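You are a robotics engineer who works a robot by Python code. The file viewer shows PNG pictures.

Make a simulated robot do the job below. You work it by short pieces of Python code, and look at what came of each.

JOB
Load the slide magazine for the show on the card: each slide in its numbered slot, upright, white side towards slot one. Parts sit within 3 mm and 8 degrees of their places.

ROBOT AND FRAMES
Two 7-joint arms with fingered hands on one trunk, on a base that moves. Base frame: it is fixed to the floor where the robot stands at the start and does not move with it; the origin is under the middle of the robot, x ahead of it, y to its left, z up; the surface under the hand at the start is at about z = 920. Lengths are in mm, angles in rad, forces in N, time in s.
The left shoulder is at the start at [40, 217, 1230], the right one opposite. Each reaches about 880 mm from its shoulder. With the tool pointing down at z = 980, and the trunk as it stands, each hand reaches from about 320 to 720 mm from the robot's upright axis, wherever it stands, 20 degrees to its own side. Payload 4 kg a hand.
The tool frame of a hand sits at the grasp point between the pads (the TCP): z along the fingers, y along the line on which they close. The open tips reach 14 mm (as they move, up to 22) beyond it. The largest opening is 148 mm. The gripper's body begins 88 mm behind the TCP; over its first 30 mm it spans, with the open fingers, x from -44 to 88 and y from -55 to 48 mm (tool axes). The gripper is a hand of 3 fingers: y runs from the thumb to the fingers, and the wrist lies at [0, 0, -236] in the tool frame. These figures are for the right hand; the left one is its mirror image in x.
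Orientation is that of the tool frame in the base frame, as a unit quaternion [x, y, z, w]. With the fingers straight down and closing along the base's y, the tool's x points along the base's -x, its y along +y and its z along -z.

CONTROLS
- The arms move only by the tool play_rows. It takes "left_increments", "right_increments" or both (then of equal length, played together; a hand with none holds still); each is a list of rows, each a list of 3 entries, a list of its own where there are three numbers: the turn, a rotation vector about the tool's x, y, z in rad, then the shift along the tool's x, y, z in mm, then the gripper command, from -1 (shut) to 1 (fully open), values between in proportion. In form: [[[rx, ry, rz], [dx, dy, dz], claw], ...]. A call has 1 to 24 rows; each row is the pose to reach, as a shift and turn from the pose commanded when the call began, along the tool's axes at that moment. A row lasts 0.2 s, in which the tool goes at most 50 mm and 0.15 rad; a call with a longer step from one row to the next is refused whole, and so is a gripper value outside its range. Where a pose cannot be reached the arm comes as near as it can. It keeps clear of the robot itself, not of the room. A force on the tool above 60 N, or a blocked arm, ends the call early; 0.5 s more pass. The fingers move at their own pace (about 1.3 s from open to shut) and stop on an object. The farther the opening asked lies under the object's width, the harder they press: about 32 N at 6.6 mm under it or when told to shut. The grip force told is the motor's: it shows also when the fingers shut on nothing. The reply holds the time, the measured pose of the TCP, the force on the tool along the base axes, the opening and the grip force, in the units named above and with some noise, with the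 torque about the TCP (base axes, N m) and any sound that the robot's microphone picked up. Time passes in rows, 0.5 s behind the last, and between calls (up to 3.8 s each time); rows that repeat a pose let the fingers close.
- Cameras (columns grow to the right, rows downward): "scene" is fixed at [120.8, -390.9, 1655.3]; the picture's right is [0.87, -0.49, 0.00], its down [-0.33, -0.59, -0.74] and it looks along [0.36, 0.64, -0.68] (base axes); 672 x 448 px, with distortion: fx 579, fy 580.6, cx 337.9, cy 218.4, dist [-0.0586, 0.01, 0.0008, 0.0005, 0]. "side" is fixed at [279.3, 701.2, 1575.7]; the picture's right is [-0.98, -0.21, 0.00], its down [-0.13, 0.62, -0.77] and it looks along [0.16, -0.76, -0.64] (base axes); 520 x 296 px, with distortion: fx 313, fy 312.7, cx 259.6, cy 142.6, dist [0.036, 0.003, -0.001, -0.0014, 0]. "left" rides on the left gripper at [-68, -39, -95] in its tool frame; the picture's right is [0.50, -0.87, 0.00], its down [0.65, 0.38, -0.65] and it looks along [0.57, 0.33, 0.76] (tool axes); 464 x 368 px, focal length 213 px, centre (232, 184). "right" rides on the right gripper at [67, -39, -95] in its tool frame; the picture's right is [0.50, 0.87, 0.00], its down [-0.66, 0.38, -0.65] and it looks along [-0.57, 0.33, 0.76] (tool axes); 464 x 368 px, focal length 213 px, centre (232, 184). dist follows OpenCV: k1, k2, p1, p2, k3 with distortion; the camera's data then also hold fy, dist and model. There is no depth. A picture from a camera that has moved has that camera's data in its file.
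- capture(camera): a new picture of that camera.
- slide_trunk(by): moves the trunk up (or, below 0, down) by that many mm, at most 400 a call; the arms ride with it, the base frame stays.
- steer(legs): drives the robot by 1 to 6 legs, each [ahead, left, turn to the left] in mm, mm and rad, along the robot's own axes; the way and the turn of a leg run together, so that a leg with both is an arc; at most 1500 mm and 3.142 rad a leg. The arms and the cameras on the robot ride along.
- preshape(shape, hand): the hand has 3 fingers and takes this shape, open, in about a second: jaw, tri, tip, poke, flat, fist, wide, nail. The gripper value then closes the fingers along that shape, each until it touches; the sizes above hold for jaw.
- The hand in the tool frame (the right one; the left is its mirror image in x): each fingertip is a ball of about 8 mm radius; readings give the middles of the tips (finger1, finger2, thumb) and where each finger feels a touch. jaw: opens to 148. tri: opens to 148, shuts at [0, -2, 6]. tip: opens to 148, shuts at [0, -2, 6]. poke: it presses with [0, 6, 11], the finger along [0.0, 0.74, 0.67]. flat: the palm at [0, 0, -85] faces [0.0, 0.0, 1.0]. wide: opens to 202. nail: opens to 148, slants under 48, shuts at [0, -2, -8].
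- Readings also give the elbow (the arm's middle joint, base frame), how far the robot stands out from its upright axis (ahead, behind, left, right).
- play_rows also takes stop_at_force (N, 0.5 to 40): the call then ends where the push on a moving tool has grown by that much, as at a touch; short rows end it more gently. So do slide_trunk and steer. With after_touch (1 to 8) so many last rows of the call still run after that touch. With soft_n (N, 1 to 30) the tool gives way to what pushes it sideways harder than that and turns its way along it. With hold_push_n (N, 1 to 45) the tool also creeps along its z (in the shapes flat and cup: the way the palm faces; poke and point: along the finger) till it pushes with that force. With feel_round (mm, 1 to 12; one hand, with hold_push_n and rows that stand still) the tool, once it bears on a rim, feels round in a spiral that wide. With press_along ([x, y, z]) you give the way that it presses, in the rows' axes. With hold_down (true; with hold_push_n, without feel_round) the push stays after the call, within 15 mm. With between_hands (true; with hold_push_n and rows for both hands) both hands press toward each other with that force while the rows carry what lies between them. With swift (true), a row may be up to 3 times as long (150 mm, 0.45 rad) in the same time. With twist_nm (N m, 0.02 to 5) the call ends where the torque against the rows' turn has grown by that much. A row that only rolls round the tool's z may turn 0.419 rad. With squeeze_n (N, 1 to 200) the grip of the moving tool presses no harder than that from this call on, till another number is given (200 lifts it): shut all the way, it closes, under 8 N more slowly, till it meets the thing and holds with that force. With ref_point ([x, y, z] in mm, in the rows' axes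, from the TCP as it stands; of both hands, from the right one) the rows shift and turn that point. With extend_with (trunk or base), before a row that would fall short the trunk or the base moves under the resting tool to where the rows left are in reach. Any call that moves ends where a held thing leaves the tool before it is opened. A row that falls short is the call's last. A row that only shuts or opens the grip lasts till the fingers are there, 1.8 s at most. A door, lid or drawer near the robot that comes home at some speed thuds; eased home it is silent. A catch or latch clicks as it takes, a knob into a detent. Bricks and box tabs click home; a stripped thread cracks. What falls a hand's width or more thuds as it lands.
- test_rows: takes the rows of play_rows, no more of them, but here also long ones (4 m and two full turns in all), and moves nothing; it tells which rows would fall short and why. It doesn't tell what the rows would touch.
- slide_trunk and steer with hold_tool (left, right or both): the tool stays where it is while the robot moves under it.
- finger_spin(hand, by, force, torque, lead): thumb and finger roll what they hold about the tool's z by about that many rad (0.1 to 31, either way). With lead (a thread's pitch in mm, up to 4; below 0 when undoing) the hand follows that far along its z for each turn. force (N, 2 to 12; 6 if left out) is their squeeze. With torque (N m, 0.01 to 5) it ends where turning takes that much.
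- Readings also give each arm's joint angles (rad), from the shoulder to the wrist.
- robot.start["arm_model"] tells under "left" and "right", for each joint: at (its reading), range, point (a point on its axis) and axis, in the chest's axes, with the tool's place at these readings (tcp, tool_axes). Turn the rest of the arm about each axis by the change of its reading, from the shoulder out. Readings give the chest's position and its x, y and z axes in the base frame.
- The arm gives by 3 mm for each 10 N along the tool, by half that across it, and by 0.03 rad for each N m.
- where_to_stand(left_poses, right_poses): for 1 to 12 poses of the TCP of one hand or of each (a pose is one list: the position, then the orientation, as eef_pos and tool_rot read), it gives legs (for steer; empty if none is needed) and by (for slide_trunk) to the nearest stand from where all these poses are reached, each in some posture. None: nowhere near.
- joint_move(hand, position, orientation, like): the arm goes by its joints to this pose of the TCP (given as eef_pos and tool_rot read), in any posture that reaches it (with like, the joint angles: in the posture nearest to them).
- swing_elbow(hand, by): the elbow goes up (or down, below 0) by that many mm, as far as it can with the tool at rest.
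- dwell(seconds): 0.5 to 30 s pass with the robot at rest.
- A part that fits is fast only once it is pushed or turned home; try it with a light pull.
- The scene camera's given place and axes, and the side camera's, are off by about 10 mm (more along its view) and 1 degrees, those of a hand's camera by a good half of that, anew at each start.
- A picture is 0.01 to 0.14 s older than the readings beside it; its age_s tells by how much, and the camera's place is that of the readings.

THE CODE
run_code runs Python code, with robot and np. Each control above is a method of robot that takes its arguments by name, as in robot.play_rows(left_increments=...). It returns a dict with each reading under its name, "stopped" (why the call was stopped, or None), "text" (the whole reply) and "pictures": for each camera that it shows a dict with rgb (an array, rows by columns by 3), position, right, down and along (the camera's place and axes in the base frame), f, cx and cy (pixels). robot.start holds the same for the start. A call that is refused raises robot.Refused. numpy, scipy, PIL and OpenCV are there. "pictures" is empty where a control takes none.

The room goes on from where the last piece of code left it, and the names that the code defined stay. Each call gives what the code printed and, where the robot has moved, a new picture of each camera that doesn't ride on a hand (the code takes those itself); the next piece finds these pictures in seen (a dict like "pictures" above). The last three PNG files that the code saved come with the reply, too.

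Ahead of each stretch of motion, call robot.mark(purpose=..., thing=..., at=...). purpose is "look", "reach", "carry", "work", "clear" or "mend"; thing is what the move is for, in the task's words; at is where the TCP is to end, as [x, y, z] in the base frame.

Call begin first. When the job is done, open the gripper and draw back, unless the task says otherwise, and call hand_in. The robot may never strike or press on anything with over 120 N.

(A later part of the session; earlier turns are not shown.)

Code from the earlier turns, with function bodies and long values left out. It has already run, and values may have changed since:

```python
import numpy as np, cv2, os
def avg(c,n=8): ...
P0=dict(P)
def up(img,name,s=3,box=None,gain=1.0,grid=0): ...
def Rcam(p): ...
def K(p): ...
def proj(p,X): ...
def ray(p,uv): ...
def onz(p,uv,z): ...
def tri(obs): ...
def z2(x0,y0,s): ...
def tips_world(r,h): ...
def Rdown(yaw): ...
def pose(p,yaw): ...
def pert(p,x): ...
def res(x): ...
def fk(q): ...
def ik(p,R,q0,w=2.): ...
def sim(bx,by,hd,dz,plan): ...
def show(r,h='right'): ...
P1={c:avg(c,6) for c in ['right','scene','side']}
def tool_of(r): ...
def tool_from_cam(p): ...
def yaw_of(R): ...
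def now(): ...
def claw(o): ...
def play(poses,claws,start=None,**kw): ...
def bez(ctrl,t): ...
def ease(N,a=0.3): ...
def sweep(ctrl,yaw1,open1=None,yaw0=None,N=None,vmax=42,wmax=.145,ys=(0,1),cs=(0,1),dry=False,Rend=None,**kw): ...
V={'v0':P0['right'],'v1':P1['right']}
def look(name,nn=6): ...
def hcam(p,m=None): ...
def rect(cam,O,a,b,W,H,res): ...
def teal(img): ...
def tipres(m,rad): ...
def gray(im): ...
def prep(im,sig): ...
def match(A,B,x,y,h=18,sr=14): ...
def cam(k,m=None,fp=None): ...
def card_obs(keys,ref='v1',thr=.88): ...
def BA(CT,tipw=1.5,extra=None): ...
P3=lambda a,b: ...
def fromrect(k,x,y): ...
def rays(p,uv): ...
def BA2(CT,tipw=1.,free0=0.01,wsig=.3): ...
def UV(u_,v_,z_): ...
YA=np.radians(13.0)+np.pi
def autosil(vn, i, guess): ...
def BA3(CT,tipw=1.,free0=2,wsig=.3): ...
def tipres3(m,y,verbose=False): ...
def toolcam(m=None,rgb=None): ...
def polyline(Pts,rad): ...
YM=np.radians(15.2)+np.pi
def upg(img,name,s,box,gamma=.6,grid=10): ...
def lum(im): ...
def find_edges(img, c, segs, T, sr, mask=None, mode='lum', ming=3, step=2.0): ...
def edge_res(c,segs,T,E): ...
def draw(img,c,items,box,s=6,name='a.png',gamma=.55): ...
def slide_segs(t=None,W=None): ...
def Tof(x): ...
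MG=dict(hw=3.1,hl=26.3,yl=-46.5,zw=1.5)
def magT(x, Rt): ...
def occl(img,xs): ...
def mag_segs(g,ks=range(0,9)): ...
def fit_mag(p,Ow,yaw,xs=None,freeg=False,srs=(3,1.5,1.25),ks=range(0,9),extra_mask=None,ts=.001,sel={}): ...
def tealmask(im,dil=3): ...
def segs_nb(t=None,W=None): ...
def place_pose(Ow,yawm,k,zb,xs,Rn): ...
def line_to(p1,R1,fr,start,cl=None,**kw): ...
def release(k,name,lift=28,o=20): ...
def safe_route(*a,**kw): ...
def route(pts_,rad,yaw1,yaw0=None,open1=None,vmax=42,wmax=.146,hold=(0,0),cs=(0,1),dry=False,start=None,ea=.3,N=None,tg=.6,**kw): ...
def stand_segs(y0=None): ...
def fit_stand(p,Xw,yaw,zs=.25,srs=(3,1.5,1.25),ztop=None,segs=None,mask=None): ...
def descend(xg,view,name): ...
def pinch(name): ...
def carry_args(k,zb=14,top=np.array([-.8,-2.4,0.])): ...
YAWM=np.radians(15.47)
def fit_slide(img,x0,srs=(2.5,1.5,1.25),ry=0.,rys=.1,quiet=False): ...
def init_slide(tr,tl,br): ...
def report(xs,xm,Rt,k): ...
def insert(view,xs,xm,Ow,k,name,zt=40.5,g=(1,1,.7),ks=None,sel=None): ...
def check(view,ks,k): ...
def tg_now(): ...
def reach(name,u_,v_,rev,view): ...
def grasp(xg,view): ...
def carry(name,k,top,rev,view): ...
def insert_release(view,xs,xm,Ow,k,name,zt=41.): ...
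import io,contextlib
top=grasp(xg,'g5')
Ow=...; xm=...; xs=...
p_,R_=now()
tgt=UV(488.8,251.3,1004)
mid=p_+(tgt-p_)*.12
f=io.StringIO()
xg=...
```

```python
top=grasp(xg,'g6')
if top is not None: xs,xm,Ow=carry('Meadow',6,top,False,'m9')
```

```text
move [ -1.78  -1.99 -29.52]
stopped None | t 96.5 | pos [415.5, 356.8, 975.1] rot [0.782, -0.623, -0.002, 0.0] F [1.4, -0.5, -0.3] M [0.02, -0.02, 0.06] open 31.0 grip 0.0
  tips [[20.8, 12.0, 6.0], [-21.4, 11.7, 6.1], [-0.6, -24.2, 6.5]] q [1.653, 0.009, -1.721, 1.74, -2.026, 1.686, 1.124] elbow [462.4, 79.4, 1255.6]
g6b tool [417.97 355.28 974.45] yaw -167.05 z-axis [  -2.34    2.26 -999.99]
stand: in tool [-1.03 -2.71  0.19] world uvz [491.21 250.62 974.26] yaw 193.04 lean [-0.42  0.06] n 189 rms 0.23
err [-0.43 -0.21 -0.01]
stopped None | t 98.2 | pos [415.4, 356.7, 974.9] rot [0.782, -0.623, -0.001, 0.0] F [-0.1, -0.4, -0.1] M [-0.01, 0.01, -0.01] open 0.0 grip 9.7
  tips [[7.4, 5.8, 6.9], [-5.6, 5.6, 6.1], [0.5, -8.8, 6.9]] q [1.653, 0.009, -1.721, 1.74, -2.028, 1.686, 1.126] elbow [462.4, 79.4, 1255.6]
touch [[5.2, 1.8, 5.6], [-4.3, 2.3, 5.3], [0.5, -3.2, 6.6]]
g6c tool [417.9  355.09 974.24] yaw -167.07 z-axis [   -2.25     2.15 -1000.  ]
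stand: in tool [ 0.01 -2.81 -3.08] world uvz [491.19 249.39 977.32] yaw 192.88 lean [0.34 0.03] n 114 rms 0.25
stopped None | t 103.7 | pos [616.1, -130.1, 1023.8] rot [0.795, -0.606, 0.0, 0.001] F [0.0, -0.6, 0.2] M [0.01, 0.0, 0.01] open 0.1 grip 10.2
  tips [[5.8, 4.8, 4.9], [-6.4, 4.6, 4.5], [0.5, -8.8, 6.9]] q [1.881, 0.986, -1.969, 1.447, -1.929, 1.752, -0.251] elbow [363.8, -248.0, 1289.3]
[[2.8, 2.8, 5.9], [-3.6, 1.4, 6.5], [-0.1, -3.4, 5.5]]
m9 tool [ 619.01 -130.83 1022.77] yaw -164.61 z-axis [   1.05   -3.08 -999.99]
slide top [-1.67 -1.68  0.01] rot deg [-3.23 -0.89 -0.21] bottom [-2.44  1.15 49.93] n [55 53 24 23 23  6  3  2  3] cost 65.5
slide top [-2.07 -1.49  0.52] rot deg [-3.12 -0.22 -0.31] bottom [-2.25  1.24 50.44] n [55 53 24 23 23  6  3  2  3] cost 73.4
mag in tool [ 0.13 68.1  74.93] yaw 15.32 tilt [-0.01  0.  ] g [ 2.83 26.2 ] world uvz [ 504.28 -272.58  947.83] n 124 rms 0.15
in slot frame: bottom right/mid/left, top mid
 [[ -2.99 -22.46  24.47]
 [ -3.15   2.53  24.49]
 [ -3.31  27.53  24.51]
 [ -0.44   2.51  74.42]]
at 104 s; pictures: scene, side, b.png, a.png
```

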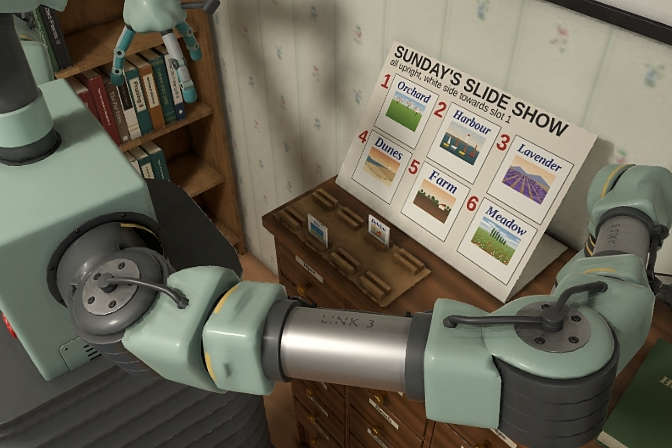

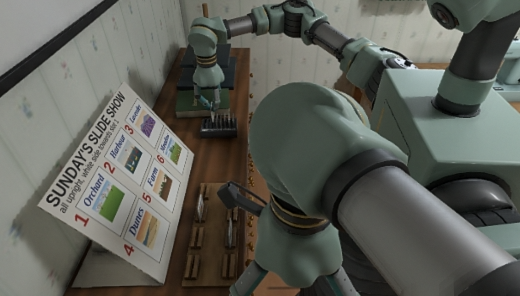

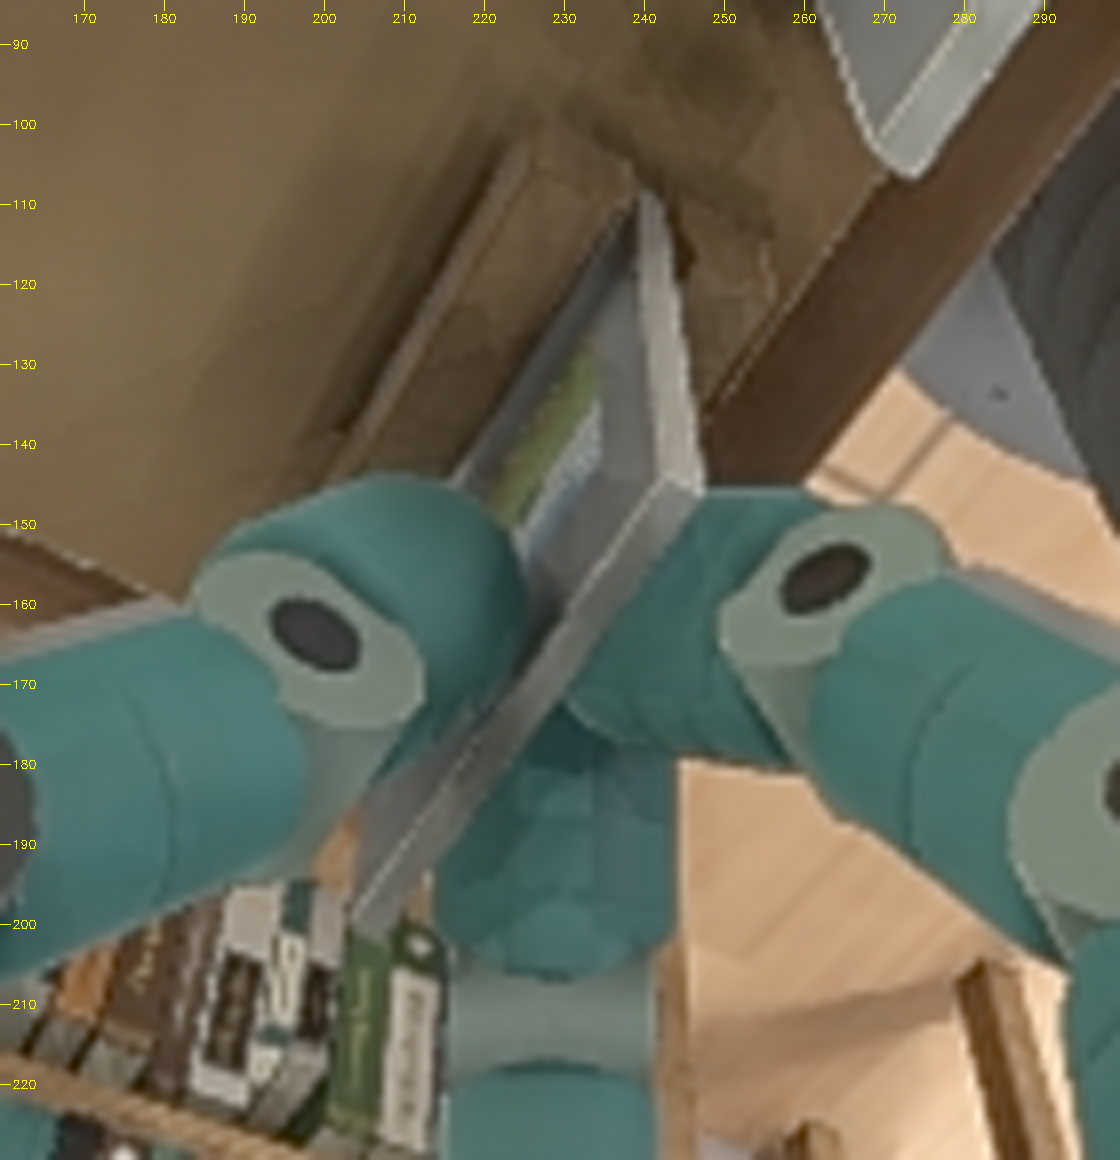

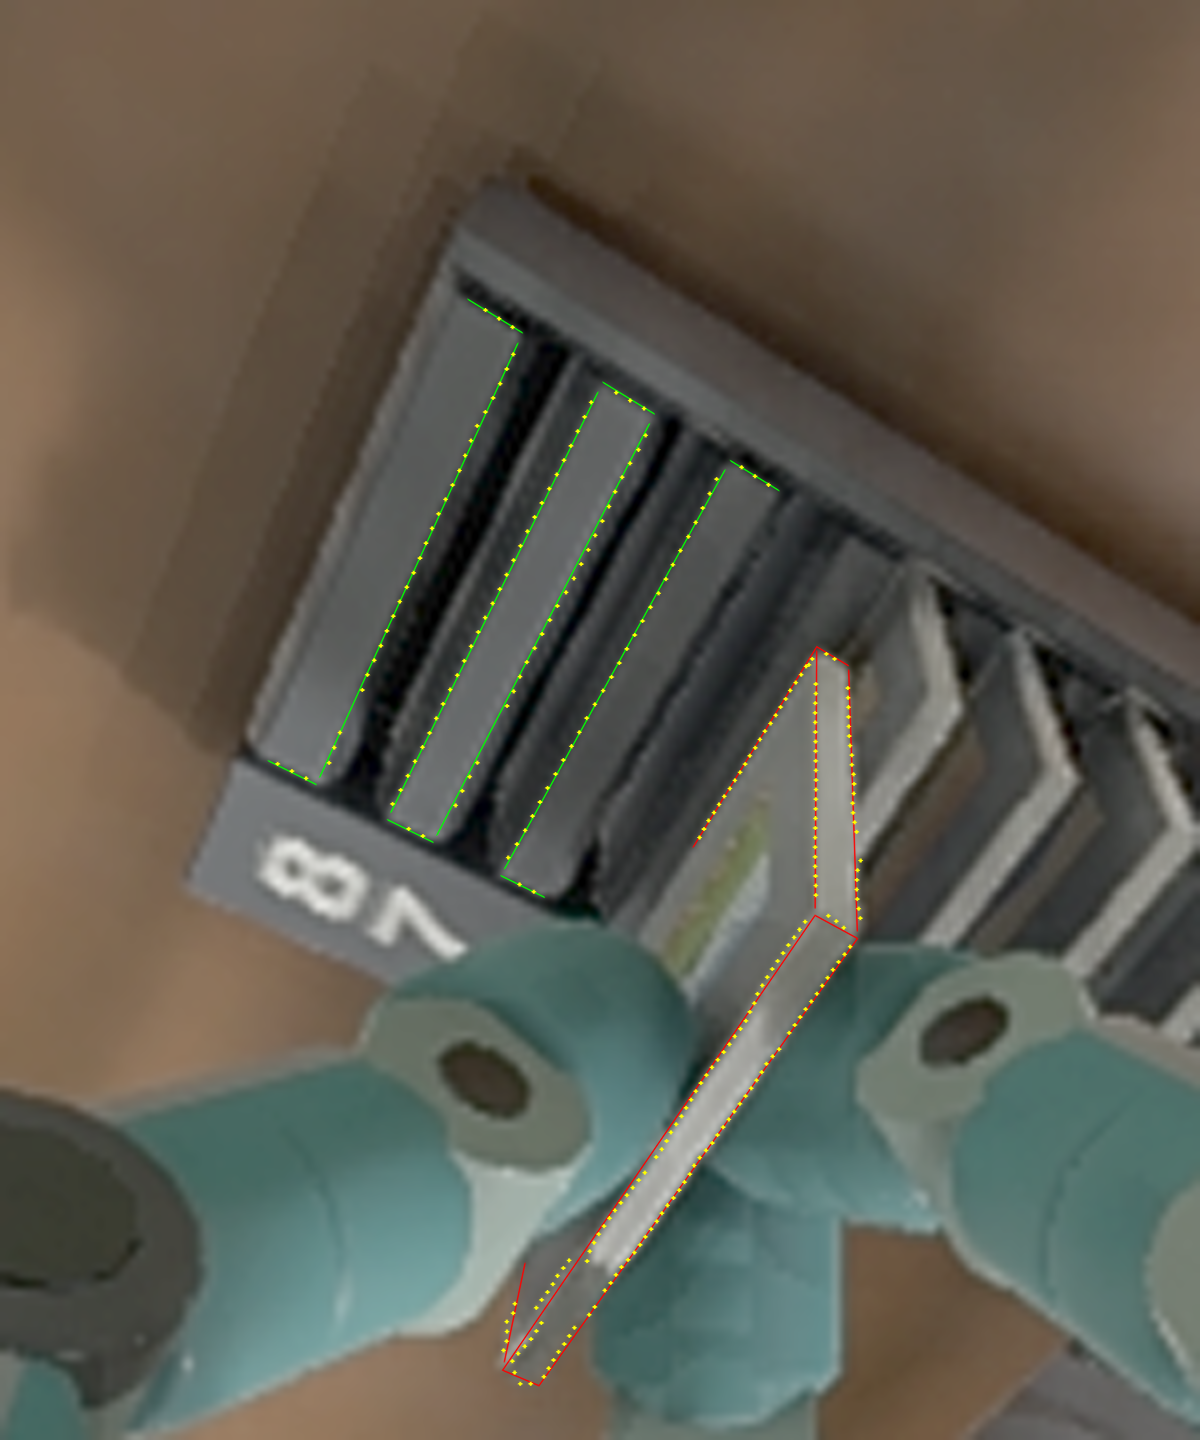

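```python
ok=insert_release('m9',xs,xm,Ow,6,'Meadow',zt=40.5)
```

```text
move [  1.05  -2.32 -34.44] turn [3.11 0.03 0.29]
stopped None | t 106.1 | pos [617.5, -131.8, 988.8] rot [0.795, -0.606, 0.016, -0.021] F [-0.7, -0.3, -1.1] M [-0.02, 0.03, 0.01] open 0.4 grip 9.9
  tips [[5.8, 4.8, 4.9], [-6.4, 4.6, 4.5], [0.5, -8.8, 6.9]] q [1.796, 1.028, -1.934, 1.497, -1.943, 1.621, -0.173] elbow [354.7, -261.8, 1267.8]
[[2.9, 2.3, 5.1], [-3.2, 2.4, 5.9], [0.4, -3.8, 5.9]]
m9i tool [ 617.6  -132.51  989.92] yaw -164.51 z-axis [  50.14   16.05 -998.61]
mag in tool [-1.22 67.65 37.29] yaw 15.42 tilt [-0.  0.] g [ 2.8 26.2] world uvz [ 504.95 -272.24  949.13] n 47 rms 0.21
slide now [-1.89 -1.61  0.58] [-3.96 -0.19 -0.24]
in slot frame: bottom right/mid/left, top mid
 [[ -3.45 -24.07  -9.81]
 [ -3.59   0.93  -9.68]
 [ -3.73  25.93  -9.55]
 [ -2.77   0.67  40.31]]
ok False
at 106 s; pictures: scene, side, a.png
```

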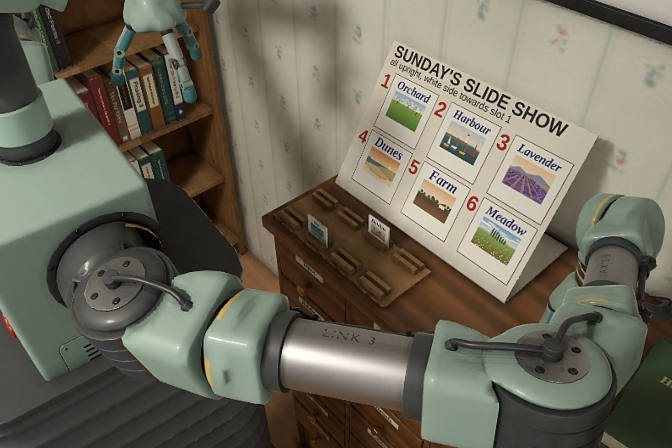

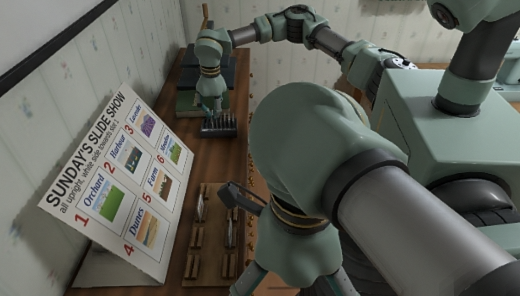

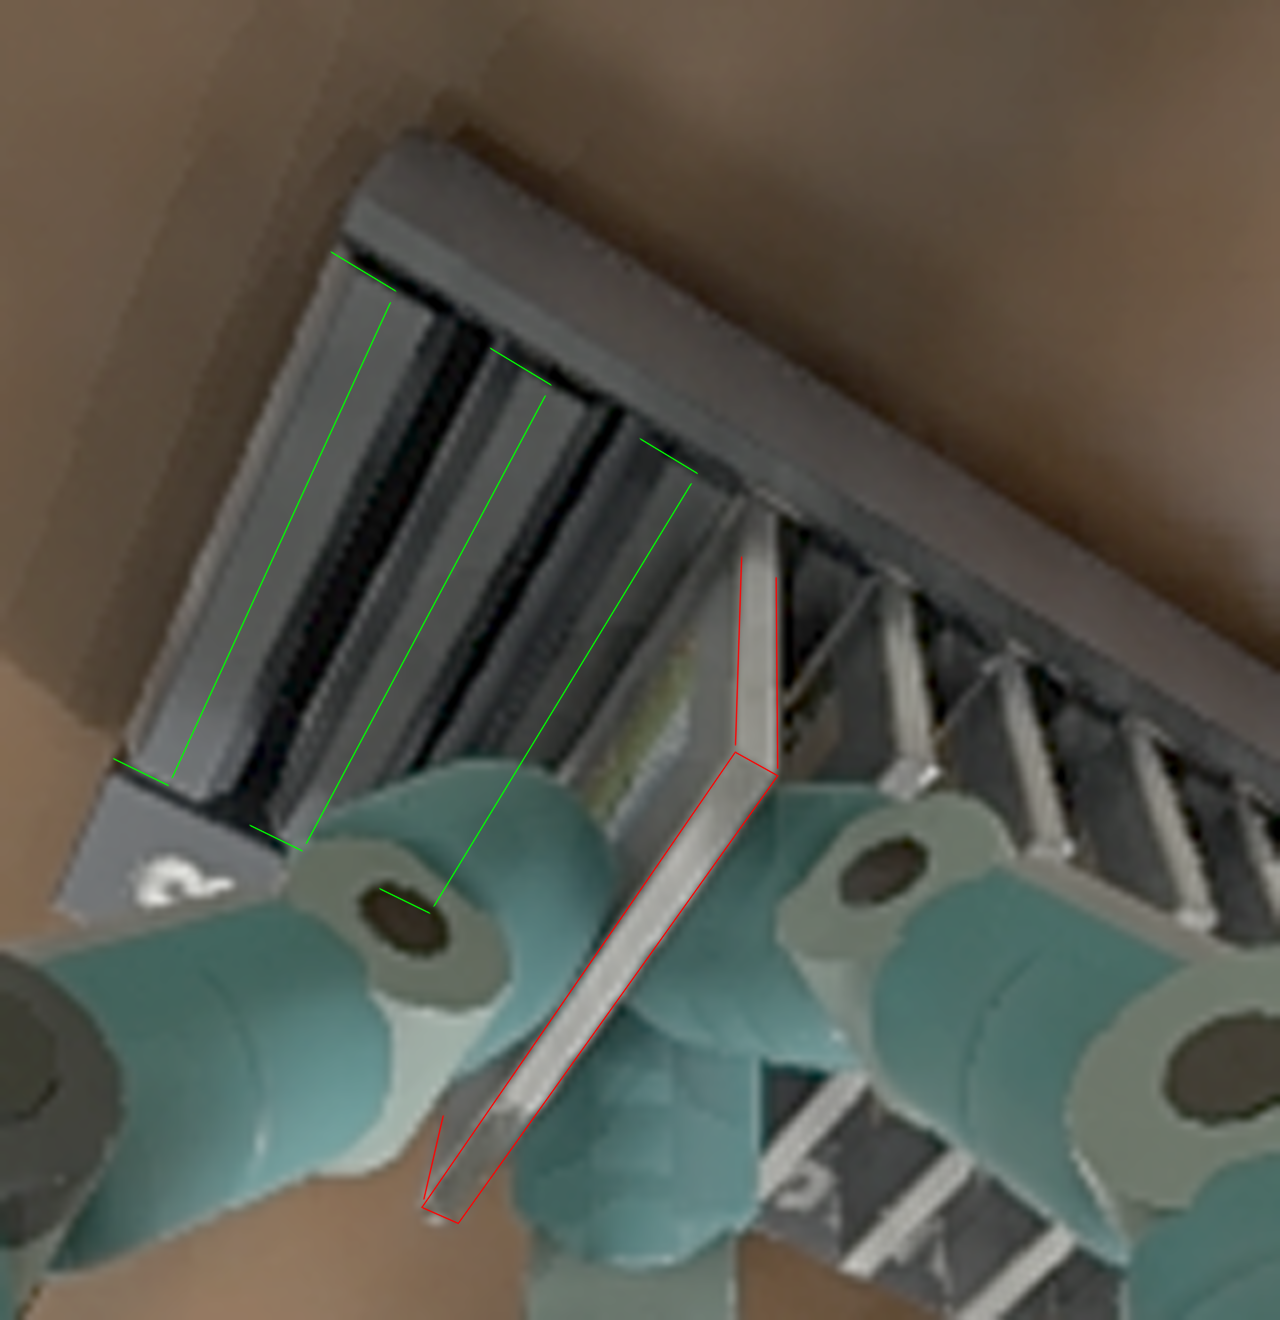

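```python
sel=dict(near=range(7,9),far=range(6,8))
x2,E,Rt,Ow2=fit_mag(V['m9i'],UV(501.6,-272.3,949.1),YAWM,xs,ks=range(6,9),sel=sel)
B=report(np.r_[-1.89,-1.61,.58,np.radians([-3.96,-.19,-.24])],x2,Rt,6)
draw(V['m9i']['rgb'],toolcam(),[(mag_segs(dict(MG,**sel),range(6,9)),magT(x2,Rt)[0],E,(0,255,0))],(150,50,310,215),7,'a.png')
```

```text
mag in tool [-1.12 70.88 36.76] yaw 15.43 tilt [-0.  0.] g [ 2.78 26.2 ] world uvz [ 501.7  -272.47  949.48] n 119 rms 0.16
in slot frame: bottom right/mid/left, top mid
 [[ -0.2  -23.96 -10.17]
 [ -0.34   1.03 -10.04]
 [ -0.47  26.03  -9.9 ]
 [  0.49   0.77  39.96]]
at 106 s; pictures: a.png
```

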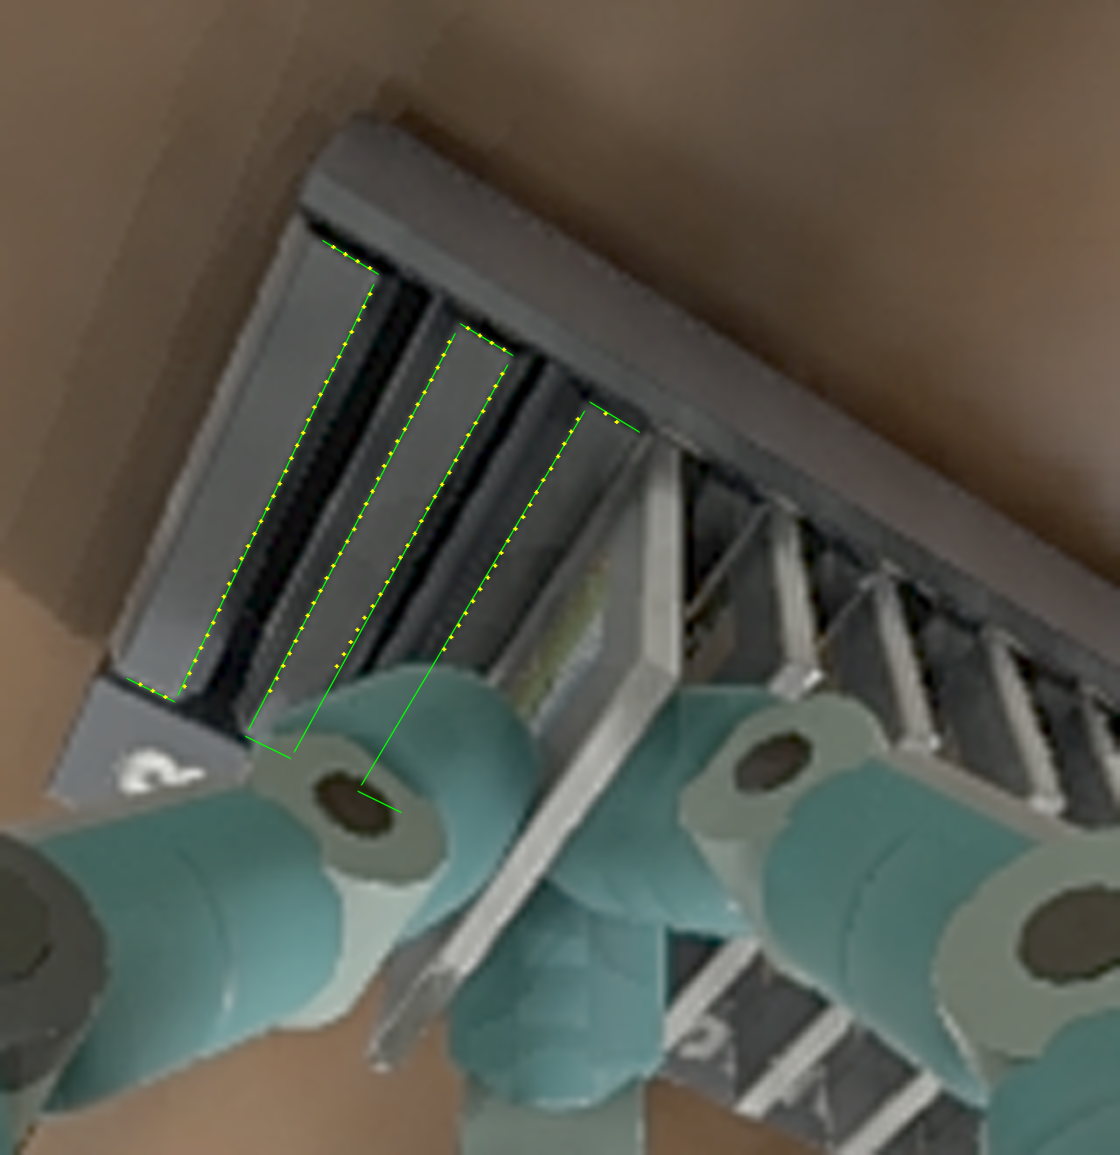

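```python
r=release(6,'Meadow',o=14);look('m9r',10);upg(V['m9r']['rgb'],'a.png',6,(150,50,350,215),.6)
```

```text
stopped None | t 108.0 | pos [616.2, -131.9, 1016.2] rot [0.795, -0.606, 0.016, -0.022] F [-0.3, 0.0, 0.0] M [-0.02, 0.0, 0.0] open 14.7 grip 0.0
  tips [[12.9, 7.7, 6.2], [-13.5, 6.9, 6.7], [-0.8, -15.2, 6.0]] q [1.855, 1.028, -1.936, 1.496, -1.944, 1.688, -0.206] elbow [354.1, -263.1, 1278.3]
m9r tool [ 618.23 -133.11 1015.81] yaw -164.6 z-axis [  52.62   16.11 -998.48]
at 108 s; pictures: scene, side, a.png
```

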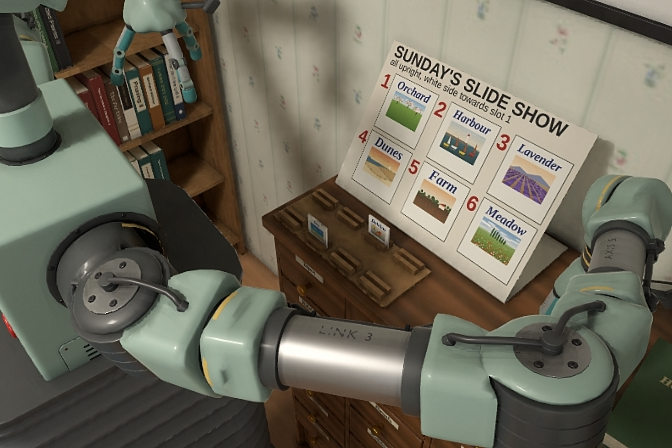

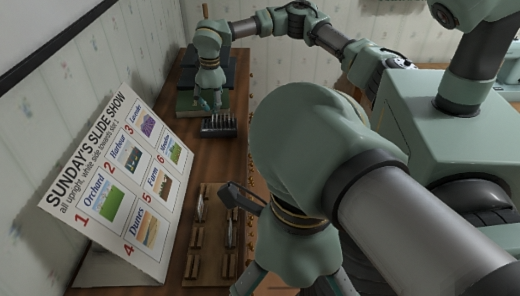

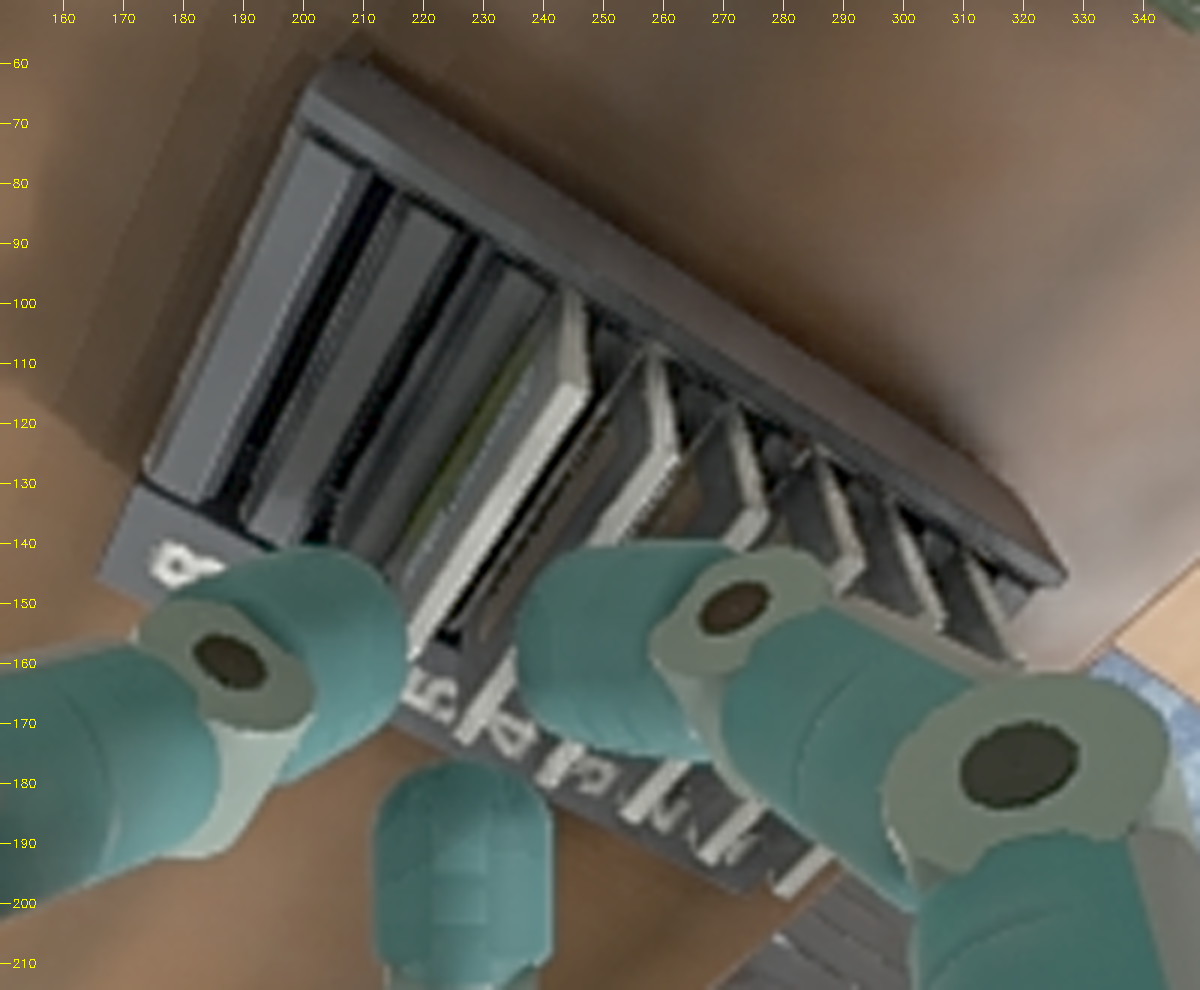

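```python
p_,R_=now();tgt=np.array([460,130,1130.])
robot.mark(purpose='clear',thing='loaded slide magazine',at=tgt.tolist())
r=route([p_+(tgt-p_)*[.1,.1,.6],tgt],[(45,120)],YA,yaw0=YM,open1=148,cs=(.2,.9),tg=tg_now())
Pf=avg('scene',10);Pd=avg('side',10)
up(Pf['rgb'],'s.png',10,(490,320,610,430),1.5,10)
up(Pd['rgb'],'d.png',14,(190,100,250,148),2.0,10)
d=np.abs(cv2.GaussianBlur(gray(Pf['rgb']),(0,0),.7)-cv2.GaussianBlur(gray(P1['scene']['rgb']),(0,0),.7))
up(np.hstack([P0['side']['rgb'][:,30:260],Pd['rgb'][:,30:260]]),'c.png',3,None,1.4)
```

```text
stopped None | t 111.0 | pos [461.1, 132.9, 1131.5] rot [0.782, -0.623, 0.002, 0.002] F [0.0, -0.1, 0.4] M [0.0, -0.01, 0.05] open 146.1 grip 0.1
  tips [[70.4, 41.1, 6.5], [-71.0, 40.9, 6.3], [0.5, -82.0, 5.2]] q [2.009, 0.627, -1.667, 2.025, -1.798, 1.906, 0.679] elbow [412.8, -143.6, 1359.9]
at 111 s; pictures: scene, side, s.png, d.png, c.png
```

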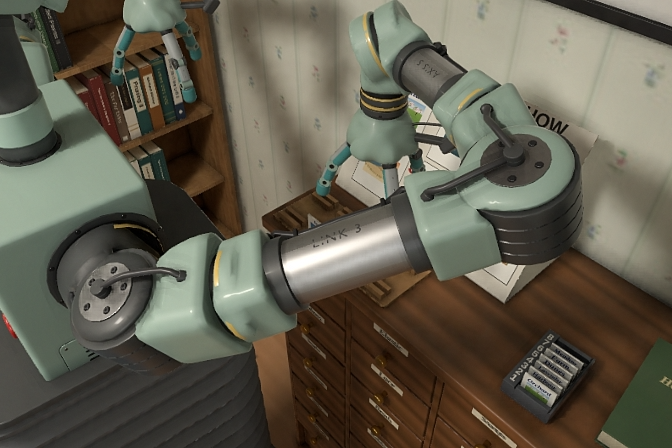

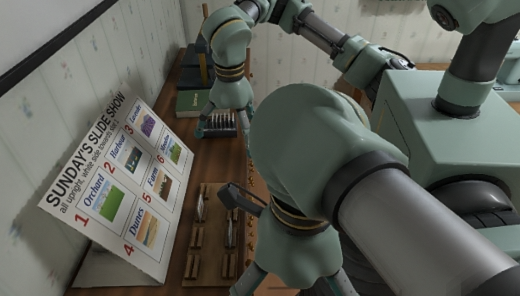

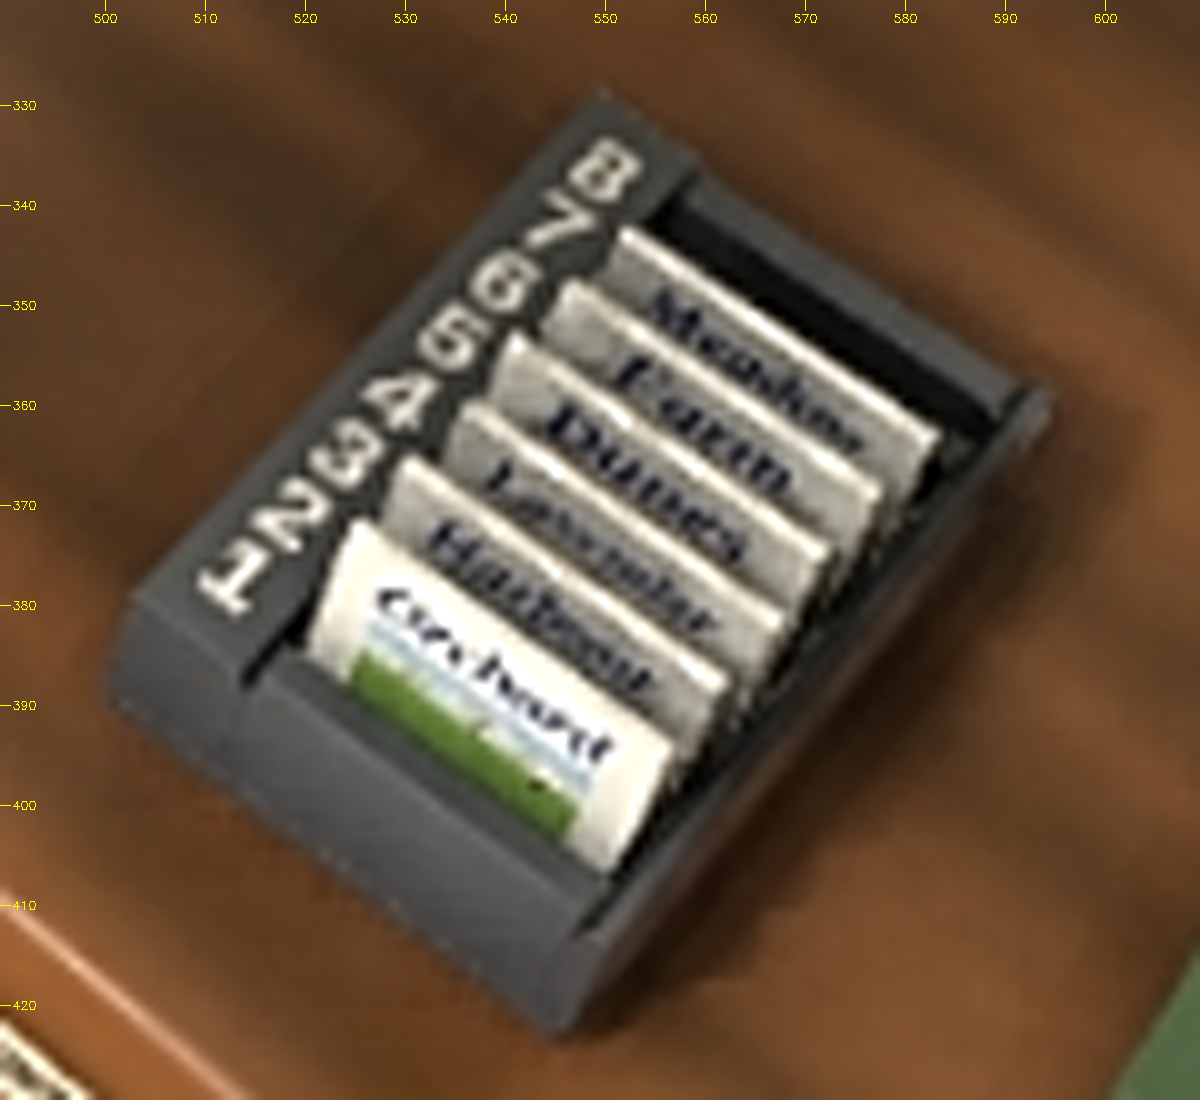

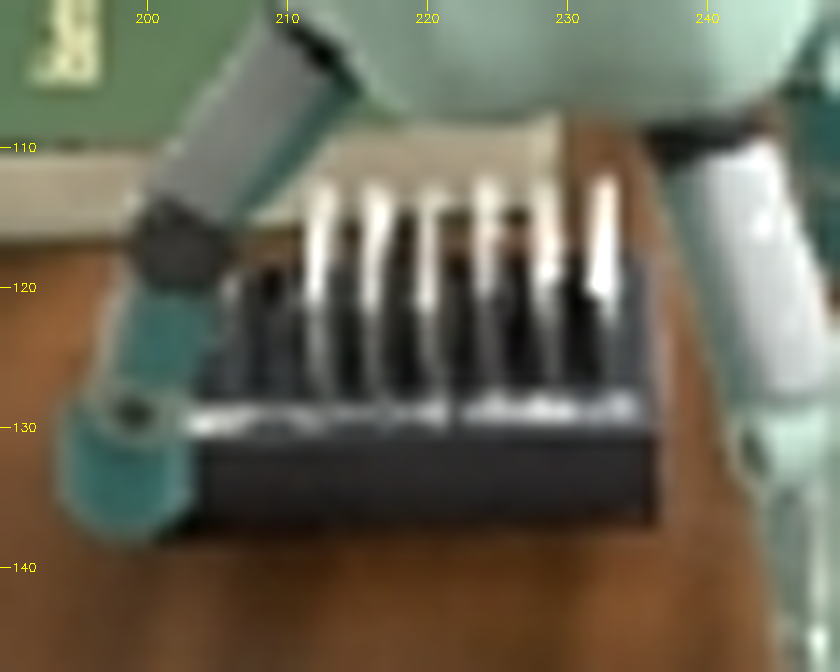

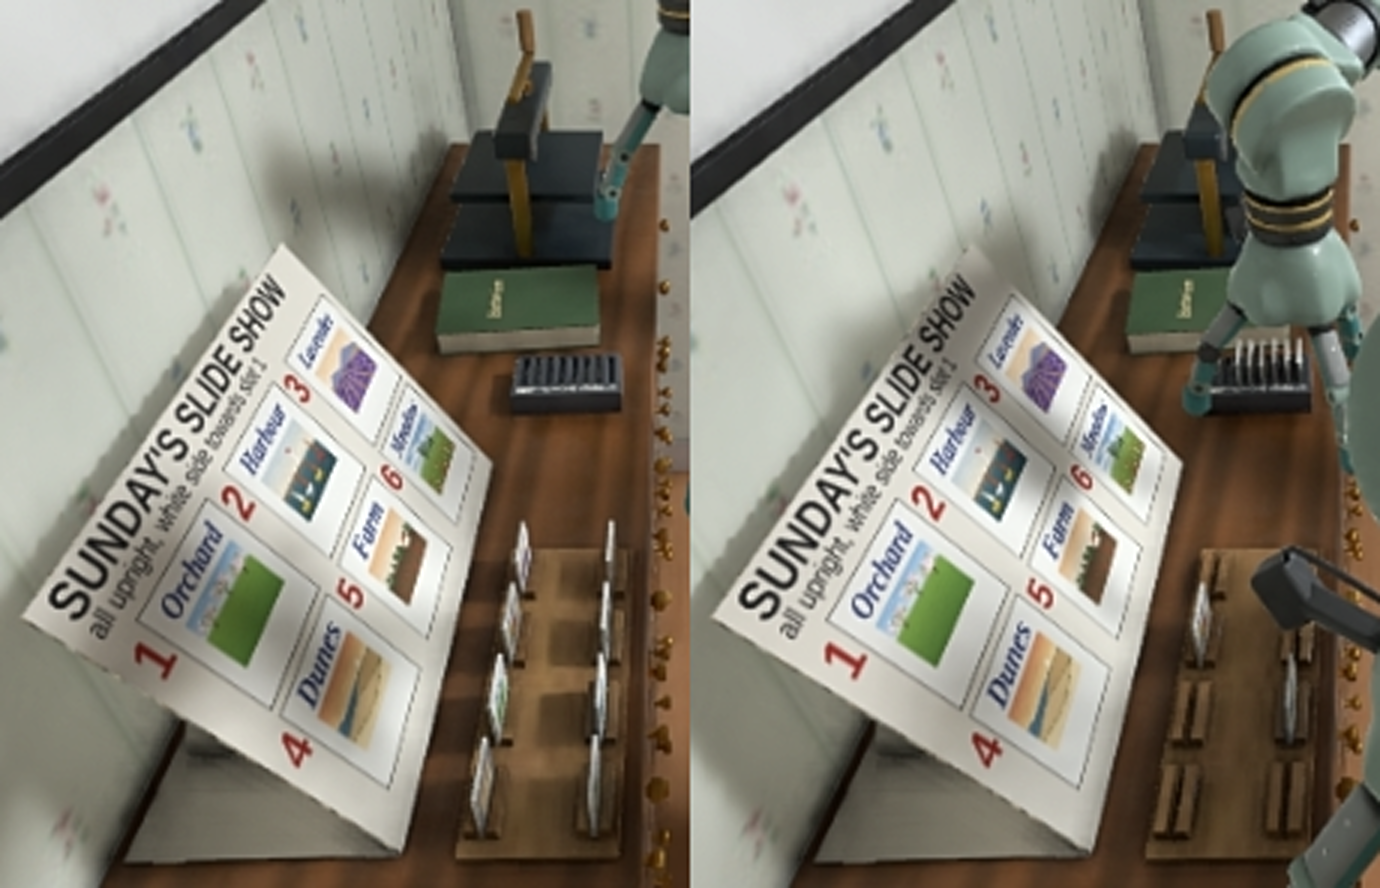

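Request:
hand_in()

```text
Handed in.
```

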